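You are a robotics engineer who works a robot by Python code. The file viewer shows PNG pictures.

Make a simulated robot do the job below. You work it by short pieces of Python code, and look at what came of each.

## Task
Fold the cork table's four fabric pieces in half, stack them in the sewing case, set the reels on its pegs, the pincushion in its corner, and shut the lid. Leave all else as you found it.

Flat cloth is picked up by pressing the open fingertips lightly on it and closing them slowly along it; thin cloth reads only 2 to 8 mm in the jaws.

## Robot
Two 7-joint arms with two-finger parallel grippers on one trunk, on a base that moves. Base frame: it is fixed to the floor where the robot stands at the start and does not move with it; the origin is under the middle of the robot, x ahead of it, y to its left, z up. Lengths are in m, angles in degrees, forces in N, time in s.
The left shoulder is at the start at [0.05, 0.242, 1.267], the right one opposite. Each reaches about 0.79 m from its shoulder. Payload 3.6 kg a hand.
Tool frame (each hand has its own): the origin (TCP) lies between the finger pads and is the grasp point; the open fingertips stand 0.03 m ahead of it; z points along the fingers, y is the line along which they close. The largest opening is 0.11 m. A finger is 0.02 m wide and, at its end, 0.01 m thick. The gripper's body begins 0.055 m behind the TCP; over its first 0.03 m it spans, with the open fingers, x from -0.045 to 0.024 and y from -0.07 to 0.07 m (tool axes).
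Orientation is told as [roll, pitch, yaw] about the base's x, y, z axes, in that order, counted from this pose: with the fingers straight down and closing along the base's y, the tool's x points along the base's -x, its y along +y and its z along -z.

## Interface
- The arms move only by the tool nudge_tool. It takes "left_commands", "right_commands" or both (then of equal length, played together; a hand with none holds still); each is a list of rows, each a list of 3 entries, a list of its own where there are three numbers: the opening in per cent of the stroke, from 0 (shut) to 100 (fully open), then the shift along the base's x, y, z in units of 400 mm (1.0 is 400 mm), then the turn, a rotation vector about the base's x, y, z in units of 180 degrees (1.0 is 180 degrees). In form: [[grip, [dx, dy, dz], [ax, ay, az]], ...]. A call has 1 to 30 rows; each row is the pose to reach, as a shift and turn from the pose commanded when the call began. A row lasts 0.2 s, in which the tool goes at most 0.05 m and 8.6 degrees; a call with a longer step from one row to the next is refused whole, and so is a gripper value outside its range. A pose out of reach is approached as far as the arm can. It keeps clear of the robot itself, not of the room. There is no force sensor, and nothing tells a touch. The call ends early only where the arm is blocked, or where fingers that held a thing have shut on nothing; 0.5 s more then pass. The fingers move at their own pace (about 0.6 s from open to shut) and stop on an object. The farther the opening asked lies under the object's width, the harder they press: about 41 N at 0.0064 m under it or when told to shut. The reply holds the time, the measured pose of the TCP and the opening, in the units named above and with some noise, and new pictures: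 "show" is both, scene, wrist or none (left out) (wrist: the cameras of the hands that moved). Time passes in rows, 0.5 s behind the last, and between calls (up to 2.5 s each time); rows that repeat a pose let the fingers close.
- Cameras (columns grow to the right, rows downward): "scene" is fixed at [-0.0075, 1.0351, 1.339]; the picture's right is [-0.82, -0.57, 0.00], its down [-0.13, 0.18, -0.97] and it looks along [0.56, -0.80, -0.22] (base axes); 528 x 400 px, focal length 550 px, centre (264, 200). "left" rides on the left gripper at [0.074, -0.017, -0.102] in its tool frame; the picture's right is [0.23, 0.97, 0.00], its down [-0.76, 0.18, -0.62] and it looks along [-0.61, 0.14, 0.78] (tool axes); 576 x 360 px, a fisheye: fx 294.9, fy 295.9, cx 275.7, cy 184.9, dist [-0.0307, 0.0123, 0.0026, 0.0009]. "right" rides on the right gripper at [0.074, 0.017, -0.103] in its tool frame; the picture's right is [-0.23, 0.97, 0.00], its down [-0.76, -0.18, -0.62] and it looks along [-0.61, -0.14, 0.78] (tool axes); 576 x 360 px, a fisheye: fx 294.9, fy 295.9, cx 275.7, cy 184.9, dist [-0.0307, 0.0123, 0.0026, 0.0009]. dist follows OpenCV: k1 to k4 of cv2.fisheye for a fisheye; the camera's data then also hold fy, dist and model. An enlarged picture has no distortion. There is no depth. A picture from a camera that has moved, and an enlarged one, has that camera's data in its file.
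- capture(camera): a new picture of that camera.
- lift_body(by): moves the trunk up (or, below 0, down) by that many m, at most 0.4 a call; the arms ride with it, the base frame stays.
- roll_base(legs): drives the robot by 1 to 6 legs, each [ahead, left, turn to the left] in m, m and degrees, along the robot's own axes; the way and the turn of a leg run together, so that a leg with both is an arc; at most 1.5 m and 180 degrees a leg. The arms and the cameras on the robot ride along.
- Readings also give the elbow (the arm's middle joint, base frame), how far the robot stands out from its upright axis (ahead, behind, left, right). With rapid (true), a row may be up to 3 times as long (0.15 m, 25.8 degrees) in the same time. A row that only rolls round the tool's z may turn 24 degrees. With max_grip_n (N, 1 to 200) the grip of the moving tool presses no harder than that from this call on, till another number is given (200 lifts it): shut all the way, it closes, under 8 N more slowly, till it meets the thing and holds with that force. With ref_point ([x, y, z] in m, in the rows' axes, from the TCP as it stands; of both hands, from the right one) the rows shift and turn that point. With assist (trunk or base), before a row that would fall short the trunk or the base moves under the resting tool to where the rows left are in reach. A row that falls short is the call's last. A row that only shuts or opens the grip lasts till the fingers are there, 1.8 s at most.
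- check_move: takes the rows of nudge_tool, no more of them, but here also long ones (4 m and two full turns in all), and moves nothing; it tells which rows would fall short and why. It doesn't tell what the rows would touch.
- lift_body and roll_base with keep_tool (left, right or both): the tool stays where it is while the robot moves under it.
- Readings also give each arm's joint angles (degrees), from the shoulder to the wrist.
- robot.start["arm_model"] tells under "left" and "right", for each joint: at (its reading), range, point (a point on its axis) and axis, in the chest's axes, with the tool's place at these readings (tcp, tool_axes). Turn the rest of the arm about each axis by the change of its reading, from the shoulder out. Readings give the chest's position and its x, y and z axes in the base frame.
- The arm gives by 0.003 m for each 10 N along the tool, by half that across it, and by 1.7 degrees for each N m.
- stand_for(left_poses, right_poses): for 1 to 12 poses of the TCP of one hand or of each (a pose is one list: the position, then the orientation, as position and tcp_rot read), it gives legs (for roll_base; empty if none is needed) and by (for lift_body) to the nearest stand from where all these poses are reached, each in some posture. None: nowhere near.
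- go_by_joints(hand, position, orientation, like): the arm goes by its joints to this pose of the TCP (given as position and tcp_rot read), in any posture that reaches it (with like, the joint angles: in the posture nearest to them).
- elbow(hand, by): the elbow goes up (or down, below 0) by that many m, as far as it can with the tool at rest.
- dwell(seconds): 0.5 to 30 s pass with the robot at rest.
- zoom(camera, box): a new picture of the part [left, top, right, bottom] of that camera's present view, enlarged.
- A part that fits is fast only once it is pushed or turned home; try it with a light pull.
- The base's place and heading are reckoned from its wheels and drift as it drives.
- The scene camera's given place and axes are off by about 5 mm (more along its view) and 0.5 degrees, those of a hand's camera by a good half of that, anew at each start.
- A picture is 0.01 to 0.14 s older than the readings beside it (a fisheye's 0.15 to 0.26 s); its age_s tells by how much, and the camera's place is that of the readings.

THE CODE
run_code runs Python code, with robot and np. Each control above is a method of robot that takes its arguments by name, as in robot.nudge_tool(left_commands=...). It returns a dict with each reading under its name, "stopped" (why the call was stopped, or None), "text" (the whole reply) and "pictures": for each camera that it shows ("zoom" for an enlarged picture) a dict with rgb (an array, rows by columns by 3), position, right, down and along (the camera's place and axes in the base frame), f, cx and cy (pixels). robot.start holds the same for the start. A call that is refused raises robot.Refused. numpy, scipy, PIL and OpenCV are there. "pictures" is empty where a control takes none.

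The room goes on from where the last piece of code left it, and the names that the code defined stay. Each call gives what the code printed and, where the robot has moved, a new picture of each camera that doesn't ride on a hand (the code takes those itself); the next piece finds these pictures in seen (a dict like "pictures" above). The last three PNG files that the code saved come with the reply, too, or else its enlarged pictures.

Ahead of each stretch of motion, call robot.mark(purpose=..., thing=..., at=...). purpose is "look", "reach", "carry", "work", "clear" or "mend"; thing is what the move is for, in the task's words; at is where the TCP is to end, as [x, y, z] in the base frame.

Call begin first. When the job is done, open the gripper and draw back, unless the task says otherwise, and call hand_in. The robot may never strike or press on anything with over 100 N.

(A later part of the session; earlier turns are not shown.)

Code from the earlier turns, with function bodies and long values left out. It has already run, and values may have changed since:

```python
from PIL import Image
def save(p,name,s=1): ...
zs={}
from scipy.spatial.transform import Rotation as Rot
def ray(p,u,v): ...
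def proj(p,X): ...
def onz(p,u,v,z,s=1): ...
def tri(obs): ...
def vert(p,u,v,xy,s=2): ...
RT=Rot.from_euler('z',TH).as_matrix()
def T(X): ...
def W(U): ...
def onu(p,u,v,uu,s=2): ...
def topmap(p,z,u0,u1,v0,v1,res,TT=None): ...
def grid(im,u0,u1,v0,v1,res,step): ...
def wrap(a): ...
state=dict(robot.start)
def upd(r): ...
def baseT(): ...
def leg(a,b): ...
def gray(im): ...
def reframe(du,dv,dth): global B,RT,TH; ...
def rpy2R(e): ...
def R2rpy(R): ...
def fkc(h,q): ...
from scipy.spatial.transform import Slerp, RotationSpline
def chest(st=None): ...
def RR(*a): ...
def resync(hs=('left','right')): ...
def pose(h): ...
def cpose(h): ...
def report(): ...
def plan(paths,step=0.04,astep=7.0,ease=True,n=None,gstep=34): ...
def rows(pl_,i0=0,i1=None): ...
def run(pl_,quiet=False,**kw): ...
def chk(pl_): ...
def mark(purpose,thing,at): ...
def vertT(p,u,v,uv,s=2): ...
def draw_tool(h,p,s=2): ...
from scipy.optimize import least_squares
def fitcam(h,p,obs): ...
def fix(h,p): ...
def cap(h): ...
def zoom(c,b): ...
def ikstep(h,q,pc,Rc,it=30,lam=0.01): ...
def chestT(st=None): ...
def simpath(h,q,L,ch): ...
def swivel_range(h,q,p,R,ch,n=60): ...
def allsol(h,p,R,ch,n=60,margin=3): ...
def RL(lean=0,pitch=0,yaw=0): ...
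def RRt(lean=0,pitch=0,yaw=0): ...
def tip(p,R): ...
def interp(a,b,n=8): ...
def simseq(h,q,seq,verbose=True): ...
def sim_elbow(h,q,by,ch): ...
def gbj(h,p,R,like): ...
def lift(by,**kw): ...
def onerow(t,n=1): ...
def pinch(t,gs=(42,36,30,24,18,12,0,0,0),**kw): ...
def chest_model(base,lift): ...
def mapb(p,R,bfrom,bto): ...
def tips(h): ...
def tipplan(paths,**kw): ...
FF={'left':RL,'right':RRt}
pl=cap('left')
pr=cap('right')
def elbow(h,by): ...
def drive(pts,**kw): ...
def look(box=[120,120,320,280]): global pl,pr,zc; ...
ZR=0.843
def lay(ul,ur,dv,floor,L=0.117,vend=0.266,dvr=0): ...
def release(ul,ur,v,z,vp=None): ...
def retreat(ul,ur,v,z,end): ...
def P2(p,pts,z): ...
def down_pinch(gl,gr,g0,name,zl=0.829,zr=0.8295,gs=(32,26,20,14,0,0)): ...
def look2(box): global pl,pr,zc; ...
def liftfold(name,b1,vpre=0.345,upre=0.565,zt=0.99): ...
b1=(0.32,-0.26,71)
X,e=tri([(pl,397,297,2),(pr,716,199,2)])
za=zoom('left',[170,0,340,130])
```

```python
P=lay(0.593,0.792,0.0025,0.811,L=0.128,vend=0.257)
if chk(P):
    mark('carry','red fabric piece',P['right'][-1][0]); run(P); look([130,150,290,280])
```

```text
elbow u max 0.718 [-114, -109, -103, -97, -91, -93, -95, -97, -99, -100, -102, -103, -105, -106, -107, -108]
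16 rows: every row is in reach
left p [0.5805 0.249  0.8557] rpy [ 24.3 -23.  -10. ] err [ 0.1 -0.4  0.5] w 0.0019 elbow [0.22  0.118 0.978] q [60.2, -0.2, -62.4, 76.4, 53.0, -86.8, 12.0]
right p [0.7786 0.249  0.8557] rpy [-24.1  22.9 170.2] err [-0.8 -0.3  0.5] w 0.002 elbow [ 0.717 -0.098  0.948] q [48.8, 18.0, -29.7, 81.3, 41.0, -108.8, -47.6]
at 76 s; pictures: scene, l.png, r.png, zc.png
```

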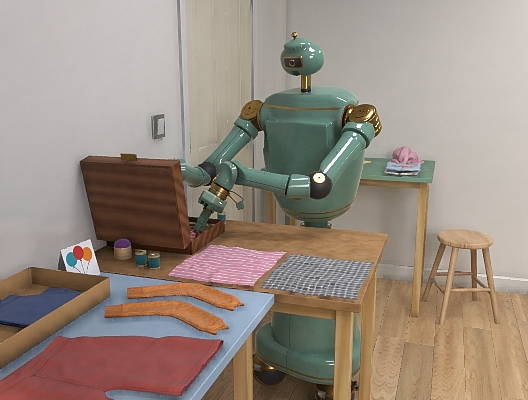

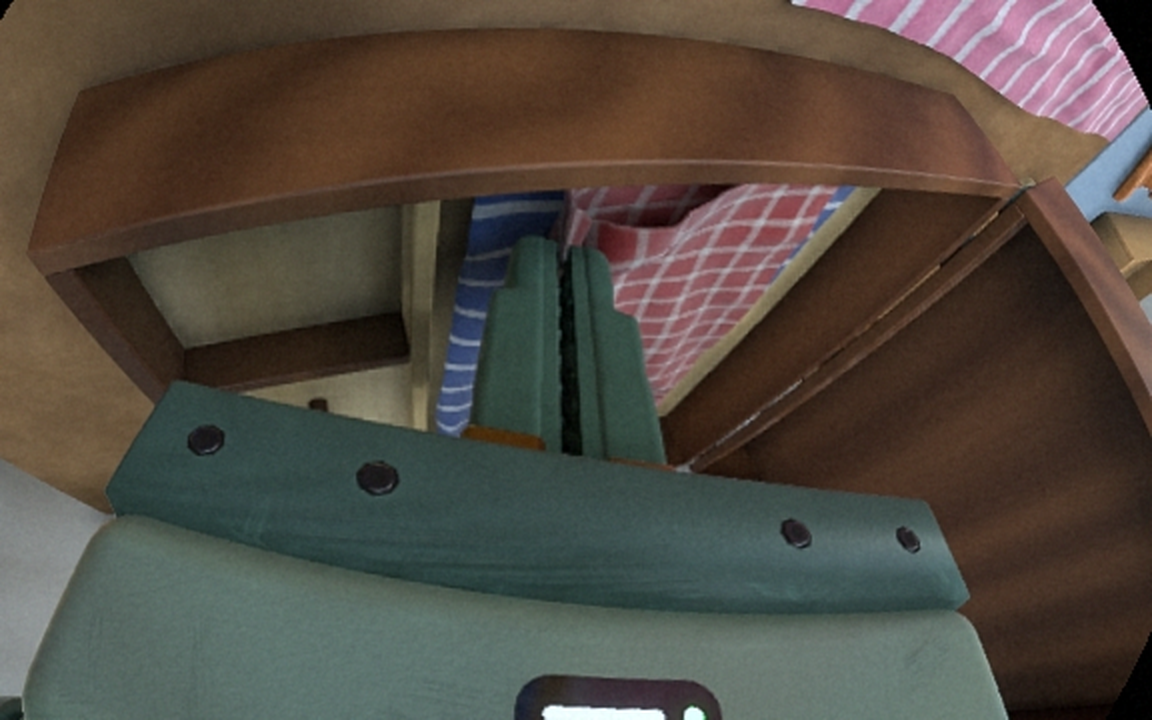

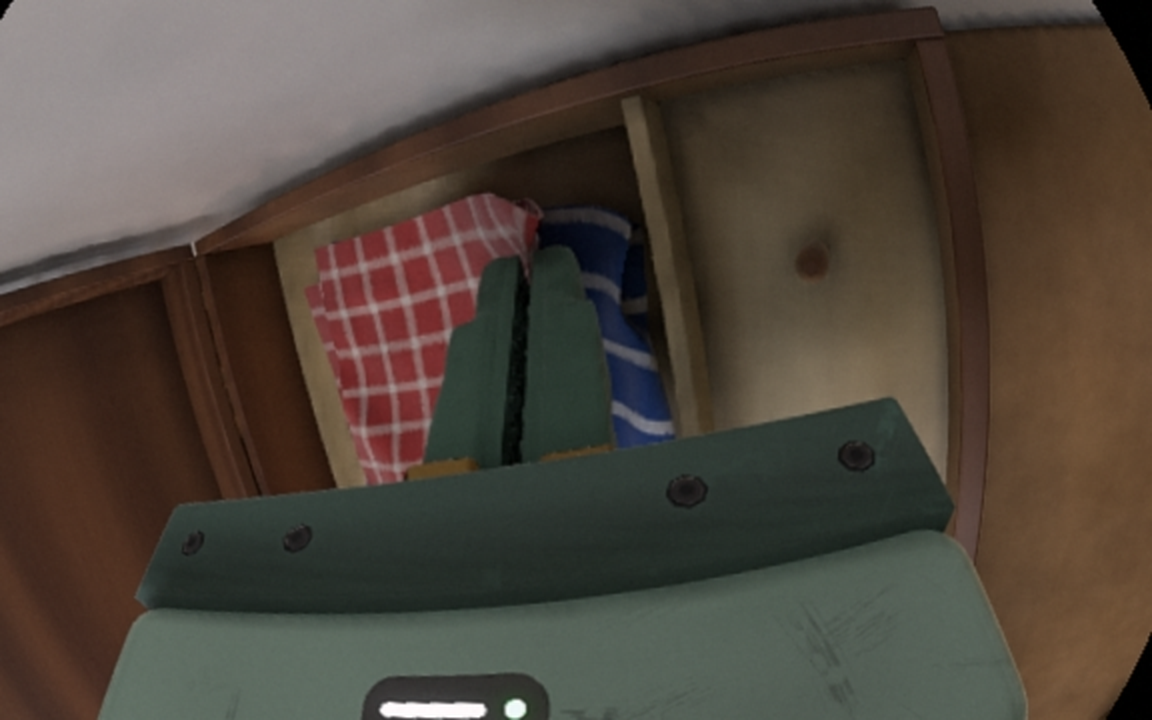

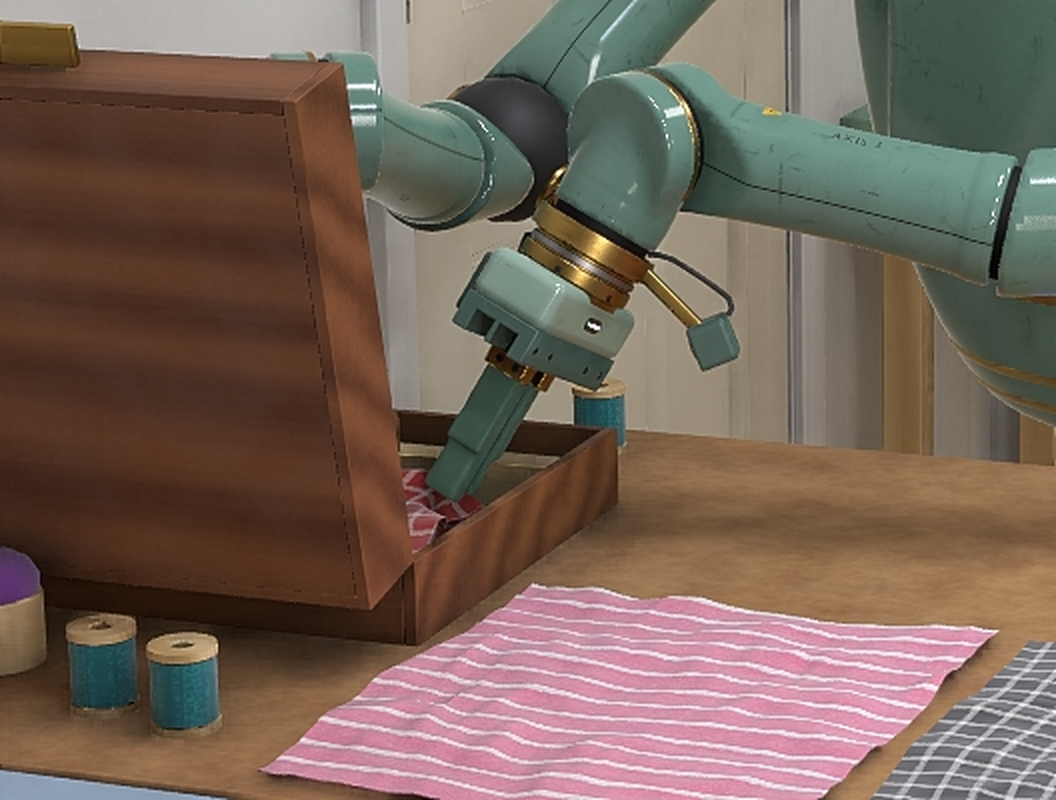

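```python
def letgo(name,end,g=22):
    t={h:cpose(h) for h in FF}; mark('clear',name,tip(end['right'][-1][0],end['right'][-1][1]))
    run({h:[(p,R,g)]*3 for h,(p,R) in t.items()},quiet=True)
    P=tipplan({h:[(p+0.03*R[:,2]+[-0.012,-0.004,0.04],R,g)]+end[h] for h,(p,R) in t.items()},step=0.035)
    o=simpath('right',state['right_joint angles'],P['right'],chestT()); print('elbow u max',max(a[2][0] for a in o).round(3),[int(a[0][5]) for a in o])
    if chk(P): run(P)
letgo('red fabric piece',{'left':[((0.50,0.27,0.96),RL(18,18),42)],'right':[((0.70,0.29,0.96),RRt(18,25),42)]})
za=zoom('right',[150,0,450,200]); zb=zoom('scene',[230,290,400,400]); a=(0.52,0.86,0.13,0.43,0.0004)
Image.fromarray(grid(topmap(za,0.815,*a),*a,0.05)).save('m.png'); save(zb,'zb.png',2); print(state['stands out'])
```

```text
elbow u max 0.715 [-112, -119, -125, -130, -135, -137, -137]
7 rows: every row is in reach
left p [0.4914 0.261  0.9872] rpy [ 18.9 -17.   -5.9] err [ 0.7 -0.2  0.1] w 0.0467 elbow [0.176 0.168 1.031] q [71.0, 10.2, -54.0, 95.3, 87.1, -123.4, 31.6]
right p [0.6909 0.2771 0.9858] rpy [-26.3  16.3 172.1] err [ 0.2 -0.9 -0.1] w 0.0469 elbow [ 0.654 -0.032  0.978] q [57.9, 2.2, -20.3, 87.9, 52.3, -138.2, -36.7]
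[0.68, 0.32, 0.34, 0.31]
at 79 s; pictures: scene, m.png, zb.png
```

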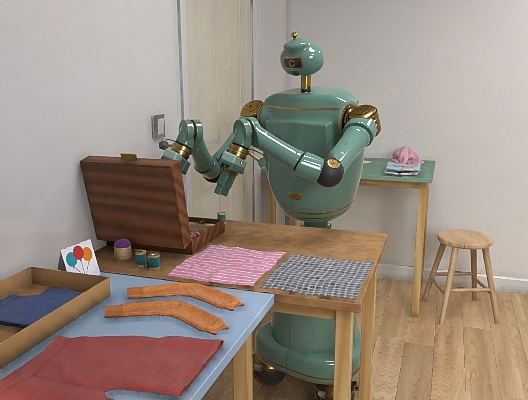

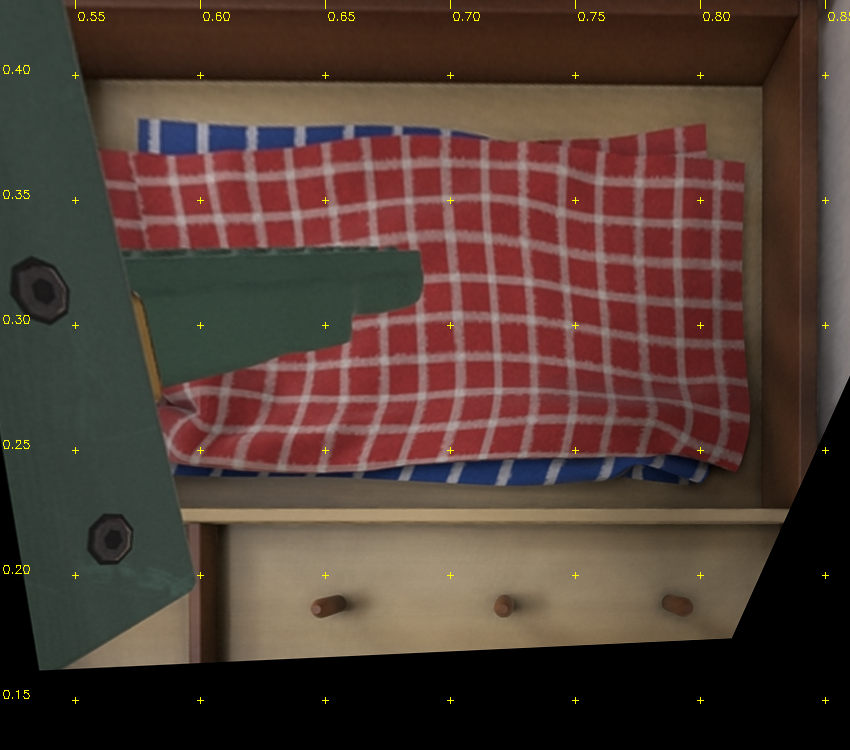

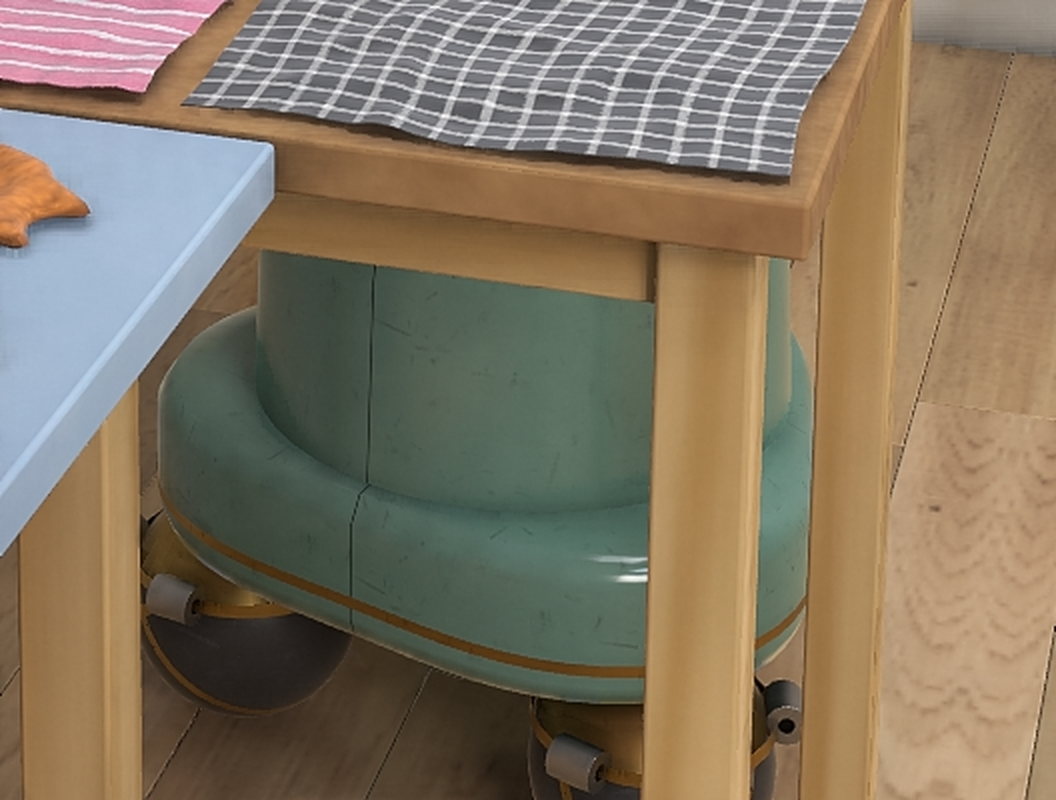

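```python
bt=baseT()
def relb(X): 
    h=np.radians(bt[2]); d=X[:2]-bt[:2]; return np.array([d@[np.cos(h),np.sin(h)],d@[-np.sin(h),np.cos(h)]])
for n,(u,v,z) in dict(wR=(247,612,0.062),wL=(652,735,0.062)).items():
    X=onz(zb,u,v,z,2); print(n,relb(T(X)),'r',112/2/zb['f']*((X-zb['position'])@zb['along']))
print('scene check: case corner',T(onz(zs['b'],342,519,0.8,2)),'table back corner',T(onz(zb,806,205,0.8,2)))
za=zoom('left',[0,0,160,140]); save(za,'za.png',2)
zb2=zoom('right',[440,40,576,260]); save(zb2,'zb.png',2)
```

```text
wR [ 0.0333 -0.2296] r 0.07973620149395624
wL [0.011  0.0804] r 0.07474204550618718
scene check: case corner [0.6196 0.3364 0.8   ] table back corner [0.0899 0.5739 0.8   ]
at 79 s; pictures: za.png, zb.png
```

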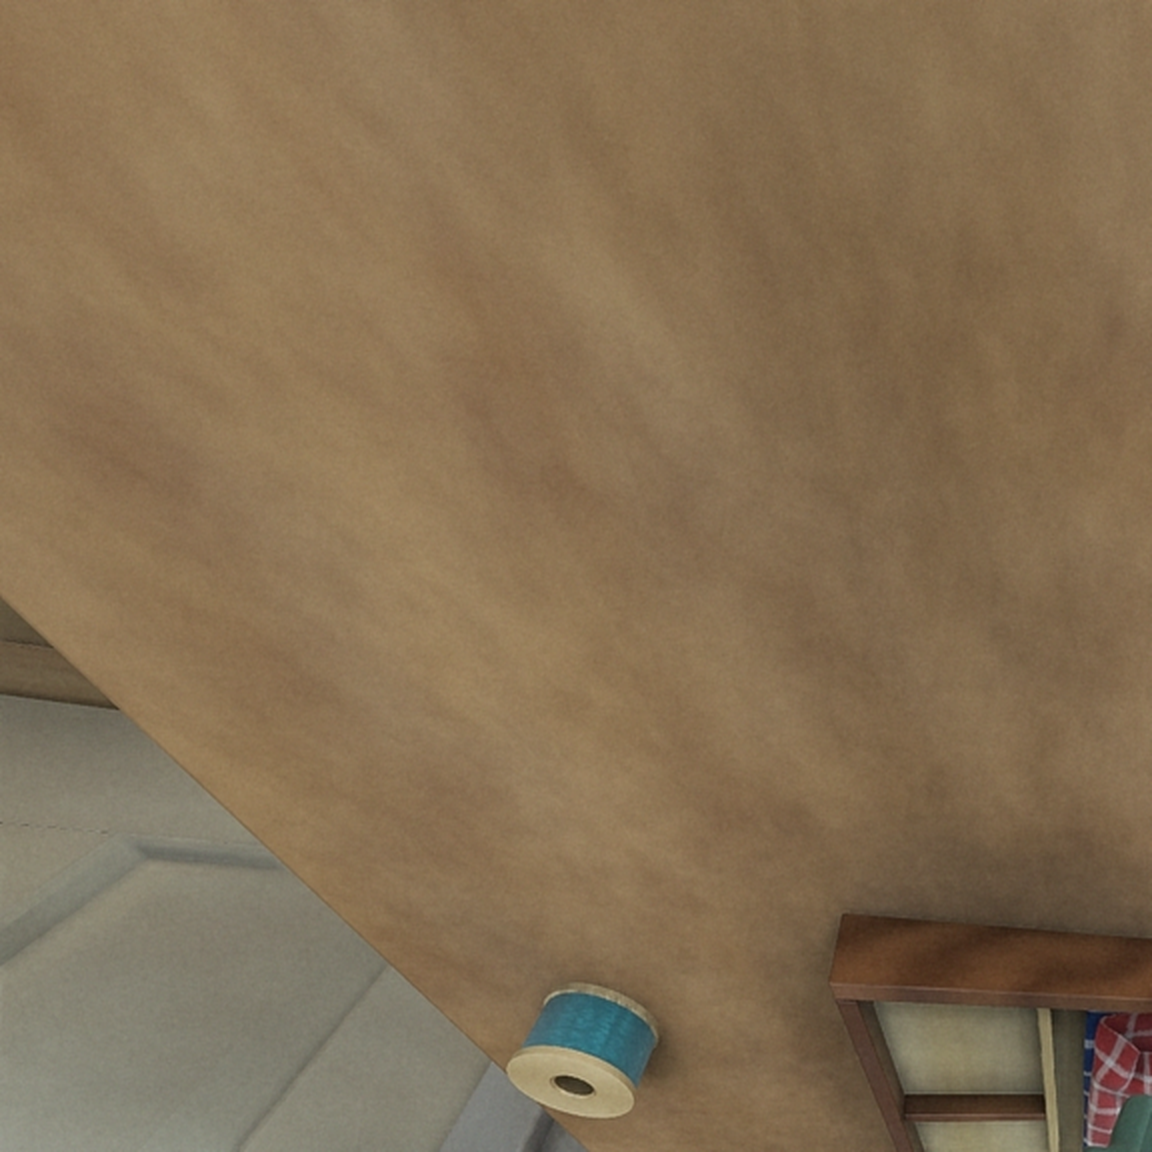

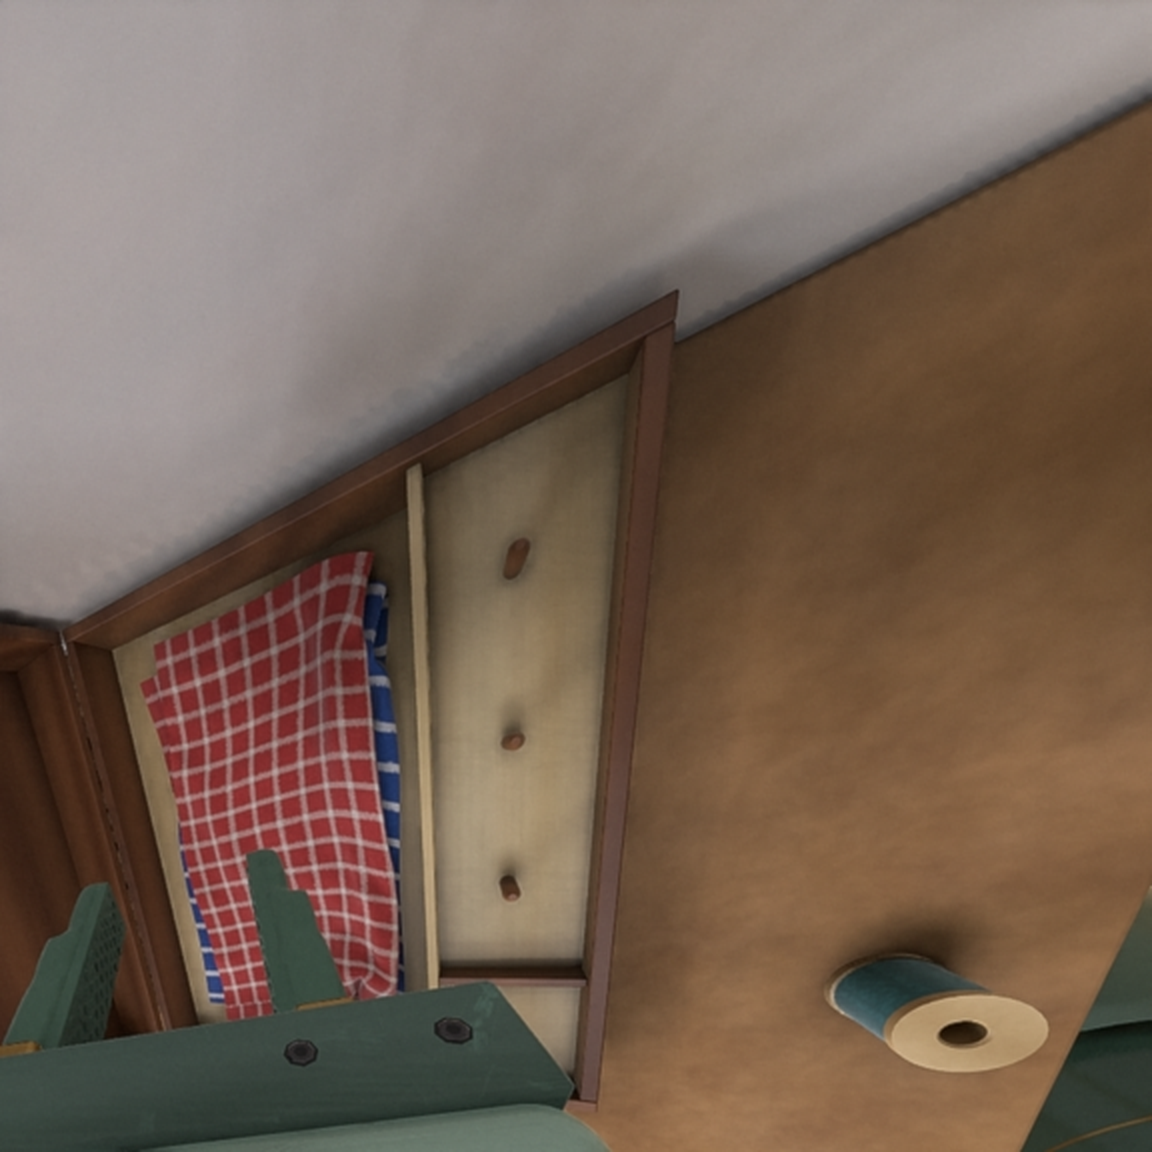

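```python
B0=np.array([0.68,-0.699,0]); RT0=Rot.from_euler('z',16.5,degrees=True).as_matrix()
def scT(p,x):
    Q=Rot.from_rotvec(x[3:]).as_matrix()@RT0.T; q=dict(p)
    q['position']=RT0.T@(np.array(p['position'])-B0)+x[:3]
    for k in('right','down','along'): q[k]=Q@np.array(p[k])
    return q
known=[('b',(340,403),(0.543,0.407,0.843)),('b',(603,238),(0.543,0.150,0.843)),('b',(342,519),(0.543,0.407,0.80)),('b',(606,337),(0.543,0.150,0.80)),('a',(243,565),(0.838,0.407,0.80)),
('c',(895,385),(0.0051,0.3125,0.802)),('c',(788,612),(0.0136,0.585,0.802)),('c',(887,369),(0.0118,0.2933,0.802)),('c',(966,207),(0.0054,0.0123,0.802)),('c',(975,210),(0,0,0.8)),
('b',(498,429),(0.527,0.290,0.802)),('b',(762,247),(0.520,0.009,0.802)),('c',(355,316),(0.278,0.291,0.802)),('c',(350,322),(0.269,0.313,0.802))]
def res(x): return np.r_[np.concatenate([((proj(scT(zs[n],x),X)+.5)*2-.5-np.array(uv))/zs[n]['f']/2*1700/1.5 for n,uv,X in known]),x[:3]/0.02,x[3:]/0.01]
s=least_squares(res,np.zeros(6)); XS=s.x; print(XS,s.fun.round(1))
def sonz(p,u,v,z,s=2): return onz(scT(p,XS),u,v,z,s)
zw=zoom('scene',[230,290,400,400])
for n,(u,v,z) in dict(wR=(247,612,0.075),wL=(652,735,0.075)).items(): print(n,relb(sonz(zw,u,v,z)))
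print('pink',[sonz(zs[n],u,v,0.802).round(3) for n,u,v in [('b',138,683),('b',833,770),('c',350,322),('b',490,447)]])
print('gray far right',sonz(zs['c'],186,541,0.802),'table back corner',sonz(zs['c'],808,640,0.8))
zr_=zoom('scene',[100,225,180,280]); save(zr_,'z.png',2); zs['rr']=zr_
```

```text
[ 0.0032 -0.0178  0.0068  0.007  -0.     -0.    ] [-1.   1.7 -1.7 -0.3 -0.5 -0.3 -1.9 -1.1  2.1 -1.   0.6  0.3 -0.2 -1.6  0.2  0.7 -0.2  0.6  0.9 -1.   1.2 -0.6 -0.2  0.6 -1.5 -0.6  1.9  2.6  0.2
 -0.9  0.3  0.7 -0.  -0. ]
wR [ 0.1103 -0.152 ]
wL [0.0707 0.151 ]
pink [array([0.531, 0.589, 0.802]), array([0.281, 0.589, 0.802]), array([0.275, 0.303, 0.802]), array([0.521, 0.316, 0.802])]
gray far right [0.2621 0.5941 0.802 ] table back corner [0.0018 0.6092 0.8   ]
at 79 s; pictures: z.png
```

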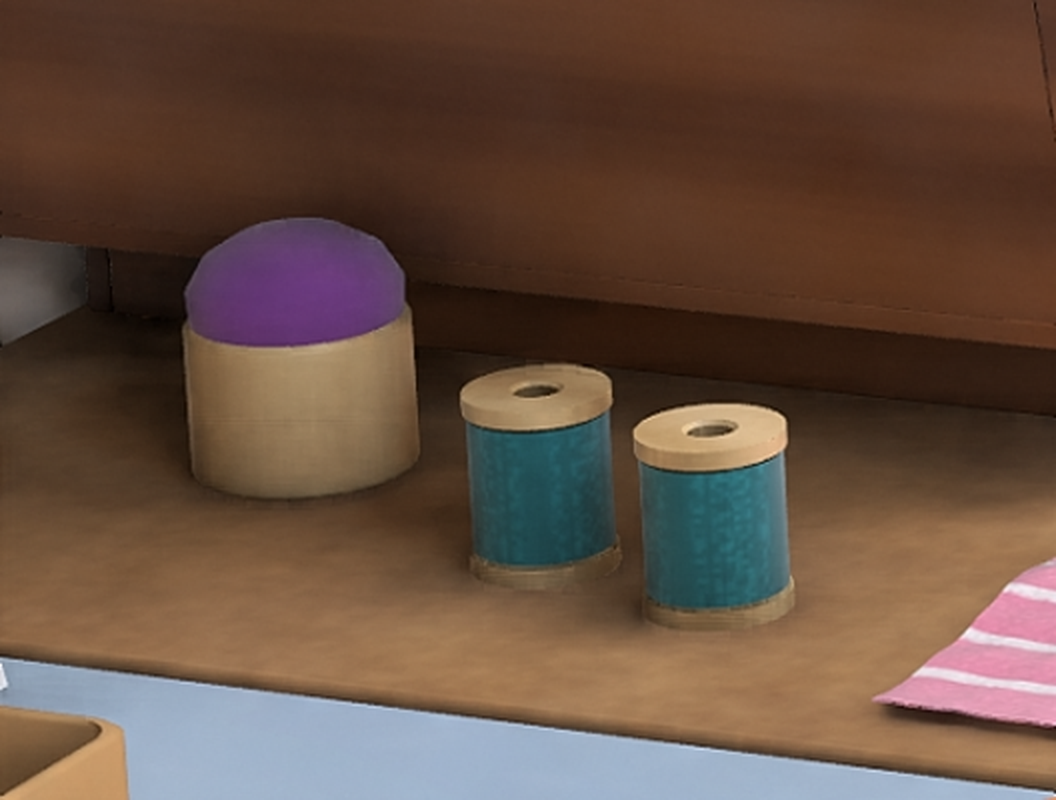

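```python
q=scT(zr_,XS)
for n,(b,t,w) in dict(r1=((718,603),(711,429),154),r2=((546,563),(536,390),152),pin=((305,464),(298,315),230)).items():
    X=onz(q,*b,0.8,2); print(n,X,vert(q,*t,X[:2]),'dia',w/2/q['f']*((X-q['position'])@q['along']))
print(vert(q,298,218,onz(q,305,464,0.8,2)[:2]))
mark('reach','grey fabric piece',(0.235,0.447,0.95))
drive([(0.20,-0.305,85),(0.135,-0.285,90)])
```

```text
r1 [0.5935 0.5427 0.8   ] [0.5932 0.5425 0.8393] dia 0.03303752352111366
r2 [0.6416 0.5321 0.8   ] [0.6416 0.5322 0.8396] dia 0.03312006324252155
pin [0.7274 0.4917 0.8   ] [0.7269 0.4914 0.8354] dia 0.05213153514469374
[0.7258 0.4907 0.8581]
[[-0.0602, 0.1023, 14.2], [0.0172, 0.0658, 5.0]] stopped None {} base [ 0.1363 -0.2826 90.7   ]
left p [0.1237 0.2729 0.987 ] rpy [ 18.9 -17.1  14.2] err [0. 0. 0.] w 0.0467 elbow [-0.14   0.076  1.031] q [71.0, 10.3, -54.0, 95.4, 87.1, -123.4, 31.7]
right p [0.3064 0.3572 0.9861] rpy [ -26.    16.3 -167.8] err [0. 0. 0.] w 0.0469 elbow [0.377 0.054 0.979] q [58.1, 2.0, -20.1, 87.5, 52.5, -138.5, -36.7]
at 81 s; pictures: scene
```

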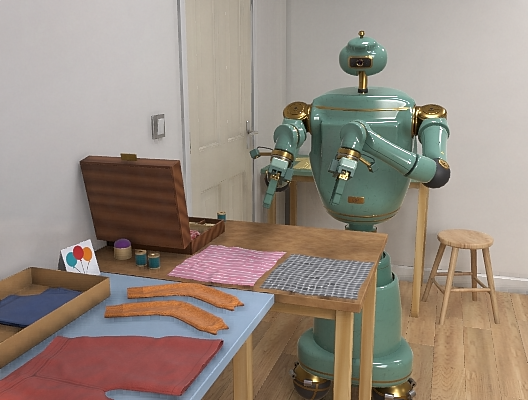

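```python
def wpose(p,R): return W(p).tolist()+R2rpy(RT@R).tolist()
for v in (0.40,0.43,0.45,0.47):
    print(v,robot.stand_for(left_poses=[wpose((0.035,v,0.83),RL())],right_poses=[wpose((0.235,v,0.83),RRt())])['text'].replace('\n',' '))
    print('   ',robot.check_move(**rows(onerow({'left':((0.035,v,0.83),RL(),42)})))['text'])
o=swivel_range('right',state['right_joint angles'],*pose('right'),chestT())
for qq,e in o[::3]: print(qq.round(),e.round(3))
P=plan({'left':[((0.04,0.345,1.06),RL(),42)],'right':[((0.232,0.345,1.06),RRt(),42)]}); chk(P)
```

```text
0.4 legs: [[0.225, 0.375, 0.0], [0.0, 0.0, -30.0]] by: -0.2
    left hand would fall short: row 1 (row 1: the arm is stretched; short by 0.034 m and 5.0 degrees; the last pose is in reach with the trunk moved by -0.2 m; with assist the robot looks for a place from which the rows are in reach)
0.43 legs: [[0.45, 0.375, 0.0], [0.0, 0.0, -30.0]] by: 0.0
    left hand would fall short: row 1 (row 1: the arm is stretched; short by 0.061 m and 8.0 degrees; the last pose is in reach with the trunk moved by -0.25 m; with assist the robot looks for a place from which the rows are in reach)
0.45 legs: [[0.45, 0.375, 0.0], [0.0, 0.0, -30.0]] by: 0.0
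    left hand would fall short: row 1 (row 1: the arm is stretched; short by 0.079 m and 9.0 degrees; the last pose is in reach with the trunk moved by -0.2 m; with assist the robot looks for a place from which the rows are in reach)
0.47 legs: [[0.45, 0.375, 0.0], [0.0, 0.0, -30.0]] by: 0.0
    left hand would fall short: row 1 (row 1: the arm is stretched; short by 0.098 m and 11.0 degrees; the last pose is in reach with the trunk moved by -0.25 m; with assist the robot looks for a place from which the rows are in reach)
[ 130.   16. -141.   87.  105.  -56.  -20.] [0.442 0.079 1.298]
[ 124.   21. -130.   87.  100.  -66.  -18.] [0.468 0.084 1.27 ]
[ 117.   26. -118.   87.   97.  -77.  -16.] [0.487 0.087 1.237]
[ 109.   29. -106.   87.   93.  -86.  -16.] [0.5   0.089 1.203]
[100.  30. -94.  87.  90. -96. -15.] [0.506 0.089 1.167]
[  92.   30.  -81.   87.   87. -105.  -16.] [0.504 0.087 1.131]
[  83.   28.  -69.   87.   83. -113.  -17.] [0.496 0.084 1.095]
[  76.   24.  -56.   87.   79. -122.  -18.] [0.48 0.08 1.06]
[  69.   19.  -44.   87.   73. -130.  -21.] [0.456 0.073 1.028]
[  63.   12.  -33.   87.   66. -135.  -27.] [0.424 0.065 1.001]
[  59.    5.  -23.   87.   56. -138.  -34.] [0.389 0.057 0.983]
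[  57.   -3.  -15.   87.   45. -138.  -43.] [0.355 0.049 0.974]
[  55.   -9.   -7.   87.   34. -135.  -52.] [0.322 0.042 0.972]
[  55.  -16.   -0.   87.   23. -131.  -62.] [0.292 0.036 0.975]
7 rows: every row is in reach
at 81 s; pictures: scene
```

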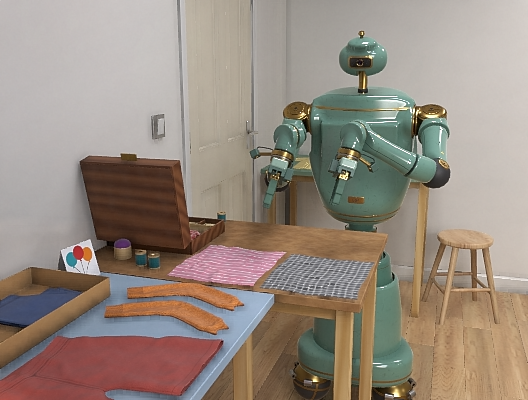

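```python
elbow('right',0.08)
P=plan({'left':[((0.04,0.35,1.075),RL(),42)],'right':[((0.232,0.35,1.075),RRt(),42)]})
if chk(P):
    run(P); lift(-0.2)
    for v in (0.44,0.45,0.46):
        chk(plan({'left':[((0.038,v,0.885),RL(),42),((0.038,v,0.83),RL(),42)],'right':[((0.235,v,0.885),RRt(),42),((0.235,v,0.83),RRt(),42)]}))
    look([250,120,450,310])
```

```text
stopped None {}
left p [0.1252 0.2732 0.9871] rpy [ 18.9 -17.   14.1] err [1.5 0.2 0.1] w 0.0467 elbow [-0.139  0.078  1.031] q [71.0, 10.3, -54.0, 95.4, 87.3, -123.5, 31.8]
right p [0.3077 0.3573 0.9857] rpy [ -26.1   16.3 -167.8] err [ 1.3  0.2 -0.4] w 0.0469 elbow [0.477 0.079 1.053] q [74.2, 23.1, -53.8, 87.5, 77.9, -123.9, -18.7]
7 rows: every row is in reach
left p [0.0412 0.3503 1.0755] rpy [ 0.   0.  -0.3] err [1.2 0.3 0.5] w 0.0467 elbow [-0.089  0.108  1.171] q [97.3, 0.9, -52.9, 42.2, 118.4, -146.6, 2.5]
right p [0.2329 0.3493 1.0751] rpy [ -0.1  -0.1 179.9] err [ 0.9 -0.7  0.1] w 0.0469 elbow [0.379 0.115 1.174] q [98.2, 5.0, -58.9, 46.4, 123.4, -143.7, 4.3]
stopped None {}
left p [0.0411 0.3502 0.8754] rpy [ 0.2  0.1 -0.2] err [0. 0. 0.] w 0.0467 elbow [-0.186  0.179  1.005] q [121.8, 19.6, -82.2, 78.6, 140.1, -127.0, 14.0]
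right p [0.2335 0.3497 0.8756] rpy [ -0.3  -0.1 179.8] err [0. 0. 0.] w 0.0469 elbow [0.465 0.184 1.008] q [122.5, 22.0, -83.3, 80.7, 140.4, -125.7, 14.9]
chest [ 0.1375 -0.1339  0.9671] pitch 23.903660775373556 base [ 0.1364 -0.2827 90.7   ] [-0.081, 0.682]
6 rows: every row is in reach
6 rows: every row is in reach
6 rows: left hand would fall short: row 4 (row 4: the arm is stretched; short by 0.005 m and 0.0 degrees; another posture of the arm reaches the last pose; with assist the robot looks for a place from which the rows are in reach)
at 88 s; pictures: scene, l.png, r.png, zc.png
```

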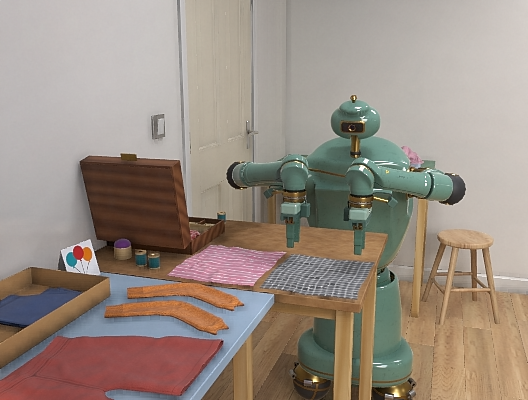

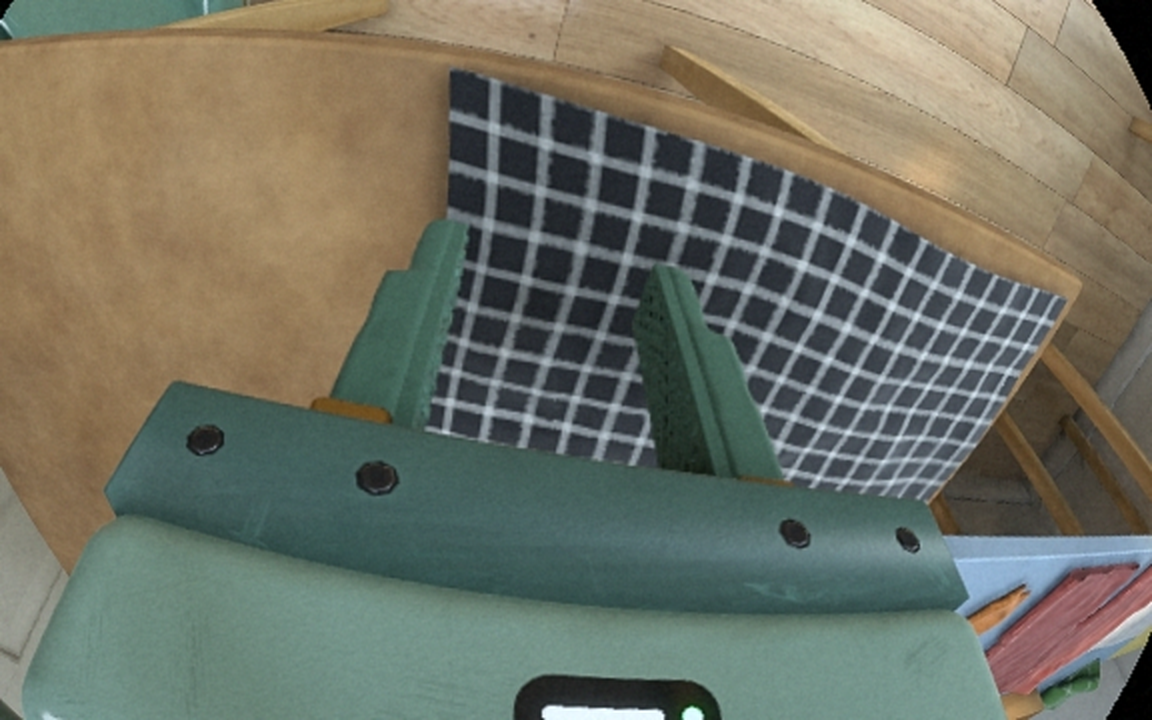

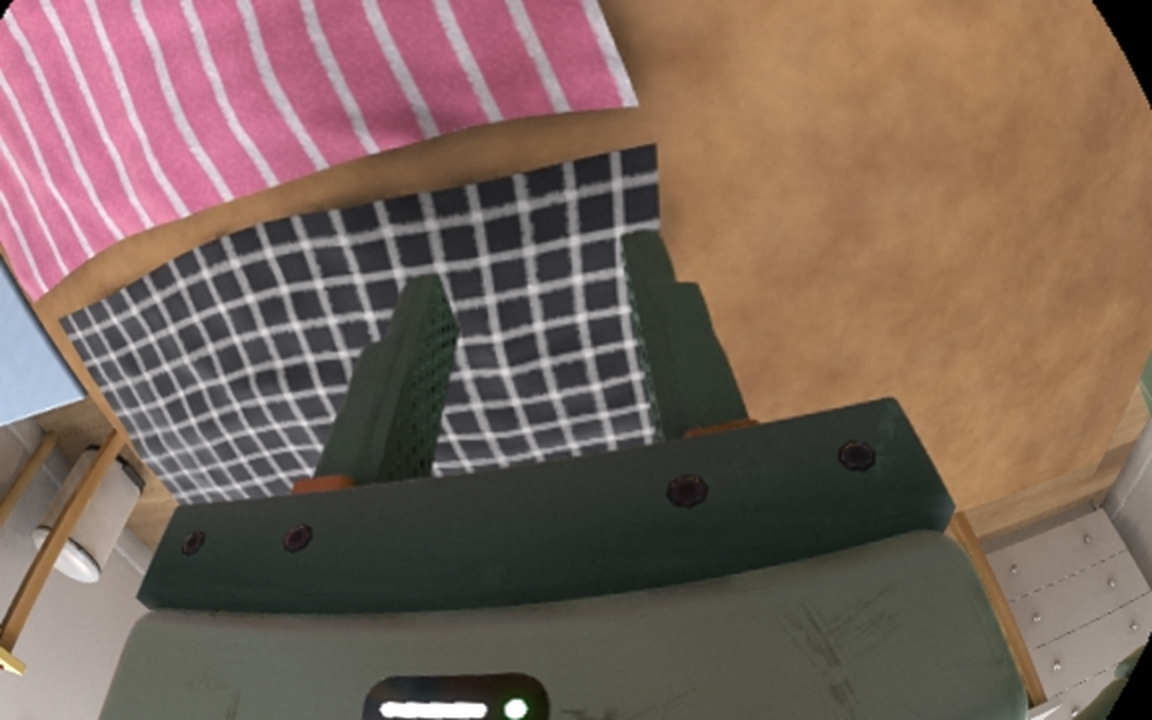

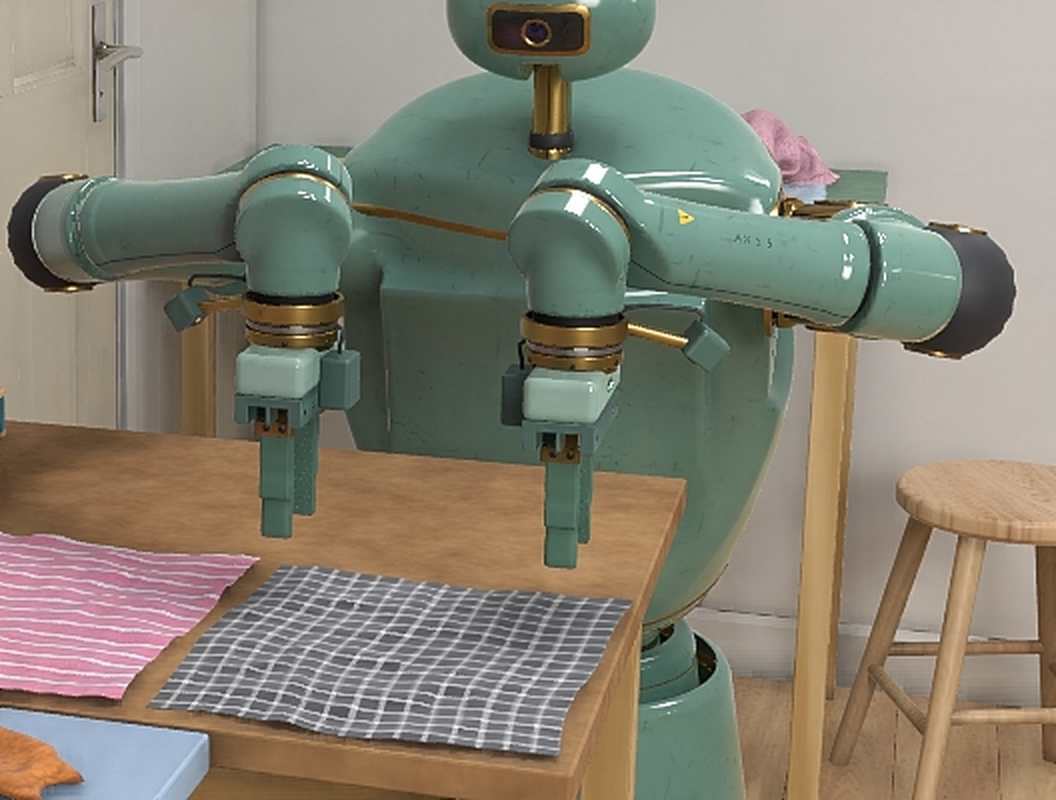

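```python
Lc=P2(pl,[(450,68),(1066,298),(830,186)],0.802); Rc=P2(pr,[(657,143),(58,318),(280,219)],0.802)
print(Lc,Rc,np.linalg.norm(Lc[0]-Lc[1]),np.linalg.norm(Rc[0]-Rc[1]))
print('table',P2(pl,[(1081,287),(0,43),(300,37)],0.8),P2(pr,[(1140,385),(1100,470)],0.8),'pink',P2(pr,[(638,106),(35,300)],0.802))
za=zoom('left',[0,0,60,130]); save(za,'za.png',2)
zb=zoom('right',[516,80,576,240]); save(zb,'zb.png',2)
```

```text
[[0.0012 0.3098]
 [0.008  0.5939]
 [0.0066 0.4385]] [[0.251  0.3082]
 [0.2559 0.5846]
 [0.2582 0.4376]] 0.28412215906705746 0.2764029656577066
table [[-0.0004  0.6037]
 [-0.0038  0.1199]
 [-0.003   0.2605]] [[ 0.0731 -0.0019]
 [-0.0108 -0.0069]] pink [[0.264  0.312 ]
 [0.2696 0.594 ]]
at 88 s; pictures: za.png, zb.png
```

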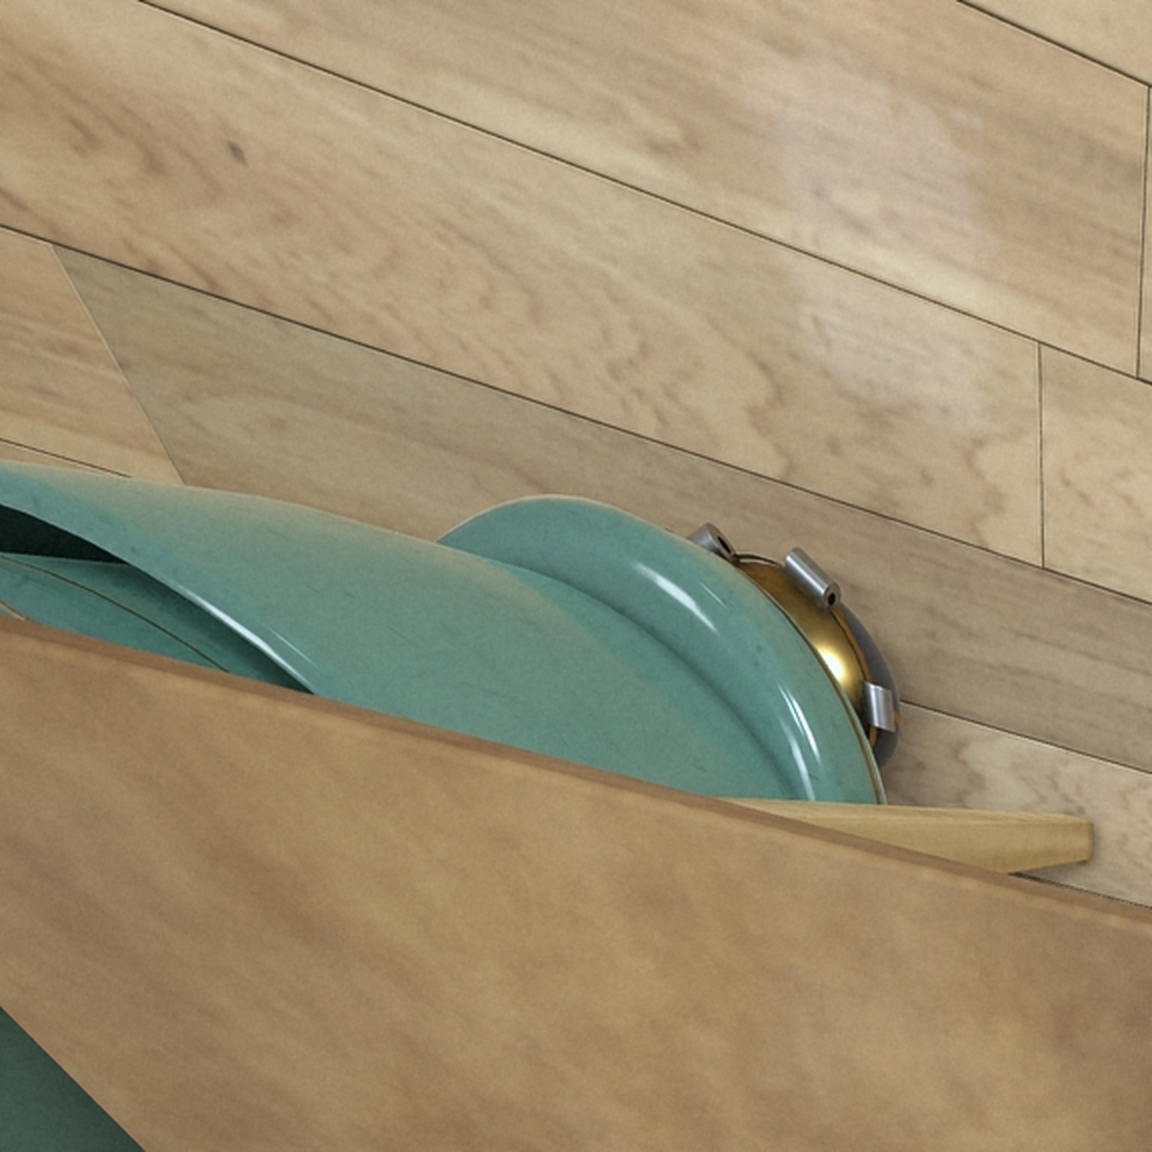

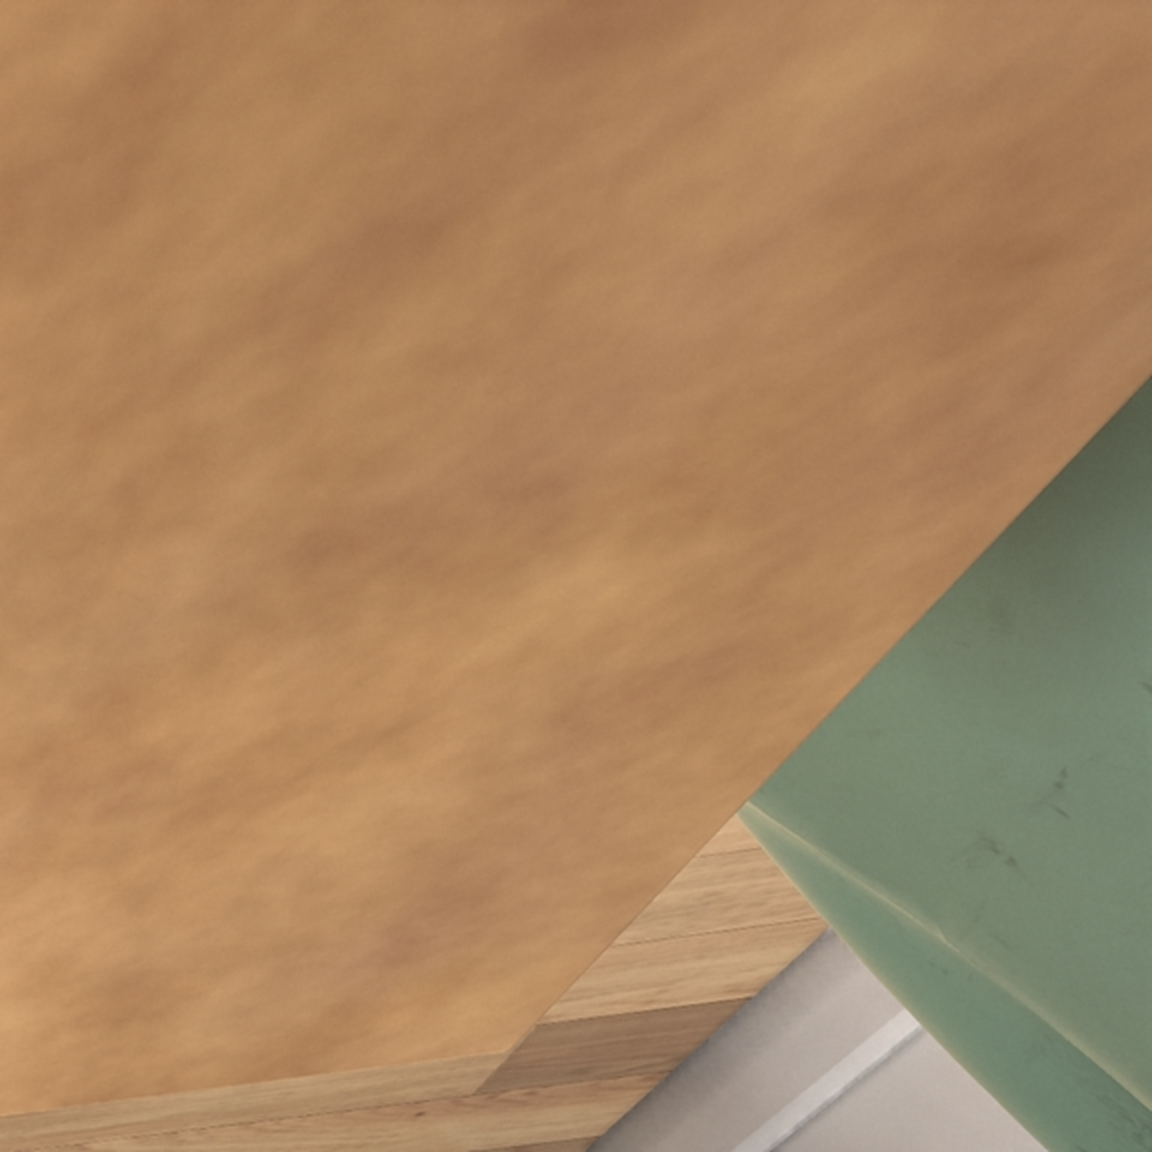

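```python
def down_pinch(gl,gr,g0,name,zl=0.830,zr=0.830,gs=(36,30,24,18,12,0,0),zh=0.856):
    P=plan({'left':[((*gl,zh),RL(),g0),((*gl,zl),RL(),g0)],'right':[((*gr,zh),RRt(),g0),((*gr,zr),RRt(),g0)]},step=0.022)
    if not chk(P): return False
    mark('reach',name,(*gr,zr)); run(P)
    z={'left':zl,'right':zr}; g={'left':gl,'right':gr}
    for it in range(3):
        e={h:pose(h)[0][2]-z[h] for h in FF}
        if min(e.values())>0.001 and max(e.values())<0.005: break
        for h in FF: z[h]=z[h]-0.003 if e[h]<=0.001 else pose(h)[0][2]-0.0023
        run(onerow({h:((*g[h],z[h]),FF[h](),g0) for h in FF}))
    else: print('contact not as expected'); return False
    mark('work',name,(*gr,zr)); pinch({h:((*g[h],z[h]),FF[h]()) for h in FF},gs=gs); return True
gl=np.array([0.032,0.449]); gr=np.array([0.232,0.445])
down_pinch(gl,gr,42,'grey fabric piece'); look2([250,215,390,315])
```

```text
8 rows: every row is in reach
left p [0.032  0.4485 0.8317] rpy [0.  0.1 0.2] err [ 0.  -0.5  1.7] w 0.0459 elbow [-0.098  0.193  0.978] q [116.1, 3.2, -77.0, 37.1, 123.9, -123.9, -14.0]
right p [0.2317 0.4446 0.8313] rpy [   0.    -0.3 -179.6] err [-0.3 -0.4  1.3] w 0.0461 elbow [0.38  0.199 0.977] q [116.0, 6.1, -78.5, 42.7, 125.9, -123.5, -10.5]
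left p [0.0323 0.448  0.8315] rpy [ 0.1 -0.2 -0.1] err [ 0.3 -1.   1.5] w 0.0019 elbow [-0.1    0.193  0.978] q [115.9, 3.6, -76.8, 37.9, 123.9, -123.8, -14.0]
right p [0.2314 0.4447 0.8313] rpy [   0.3    0.  -179.7] err [-0.6 -0.3  1.3] w 0.0019 elbow [0.377 0.199 0.978] q [116.1, 5.6, -78.4, 41.6, 126.0, -124.0, -10.6]
at 94 s; pictures: scene, za.png, zc.png
```

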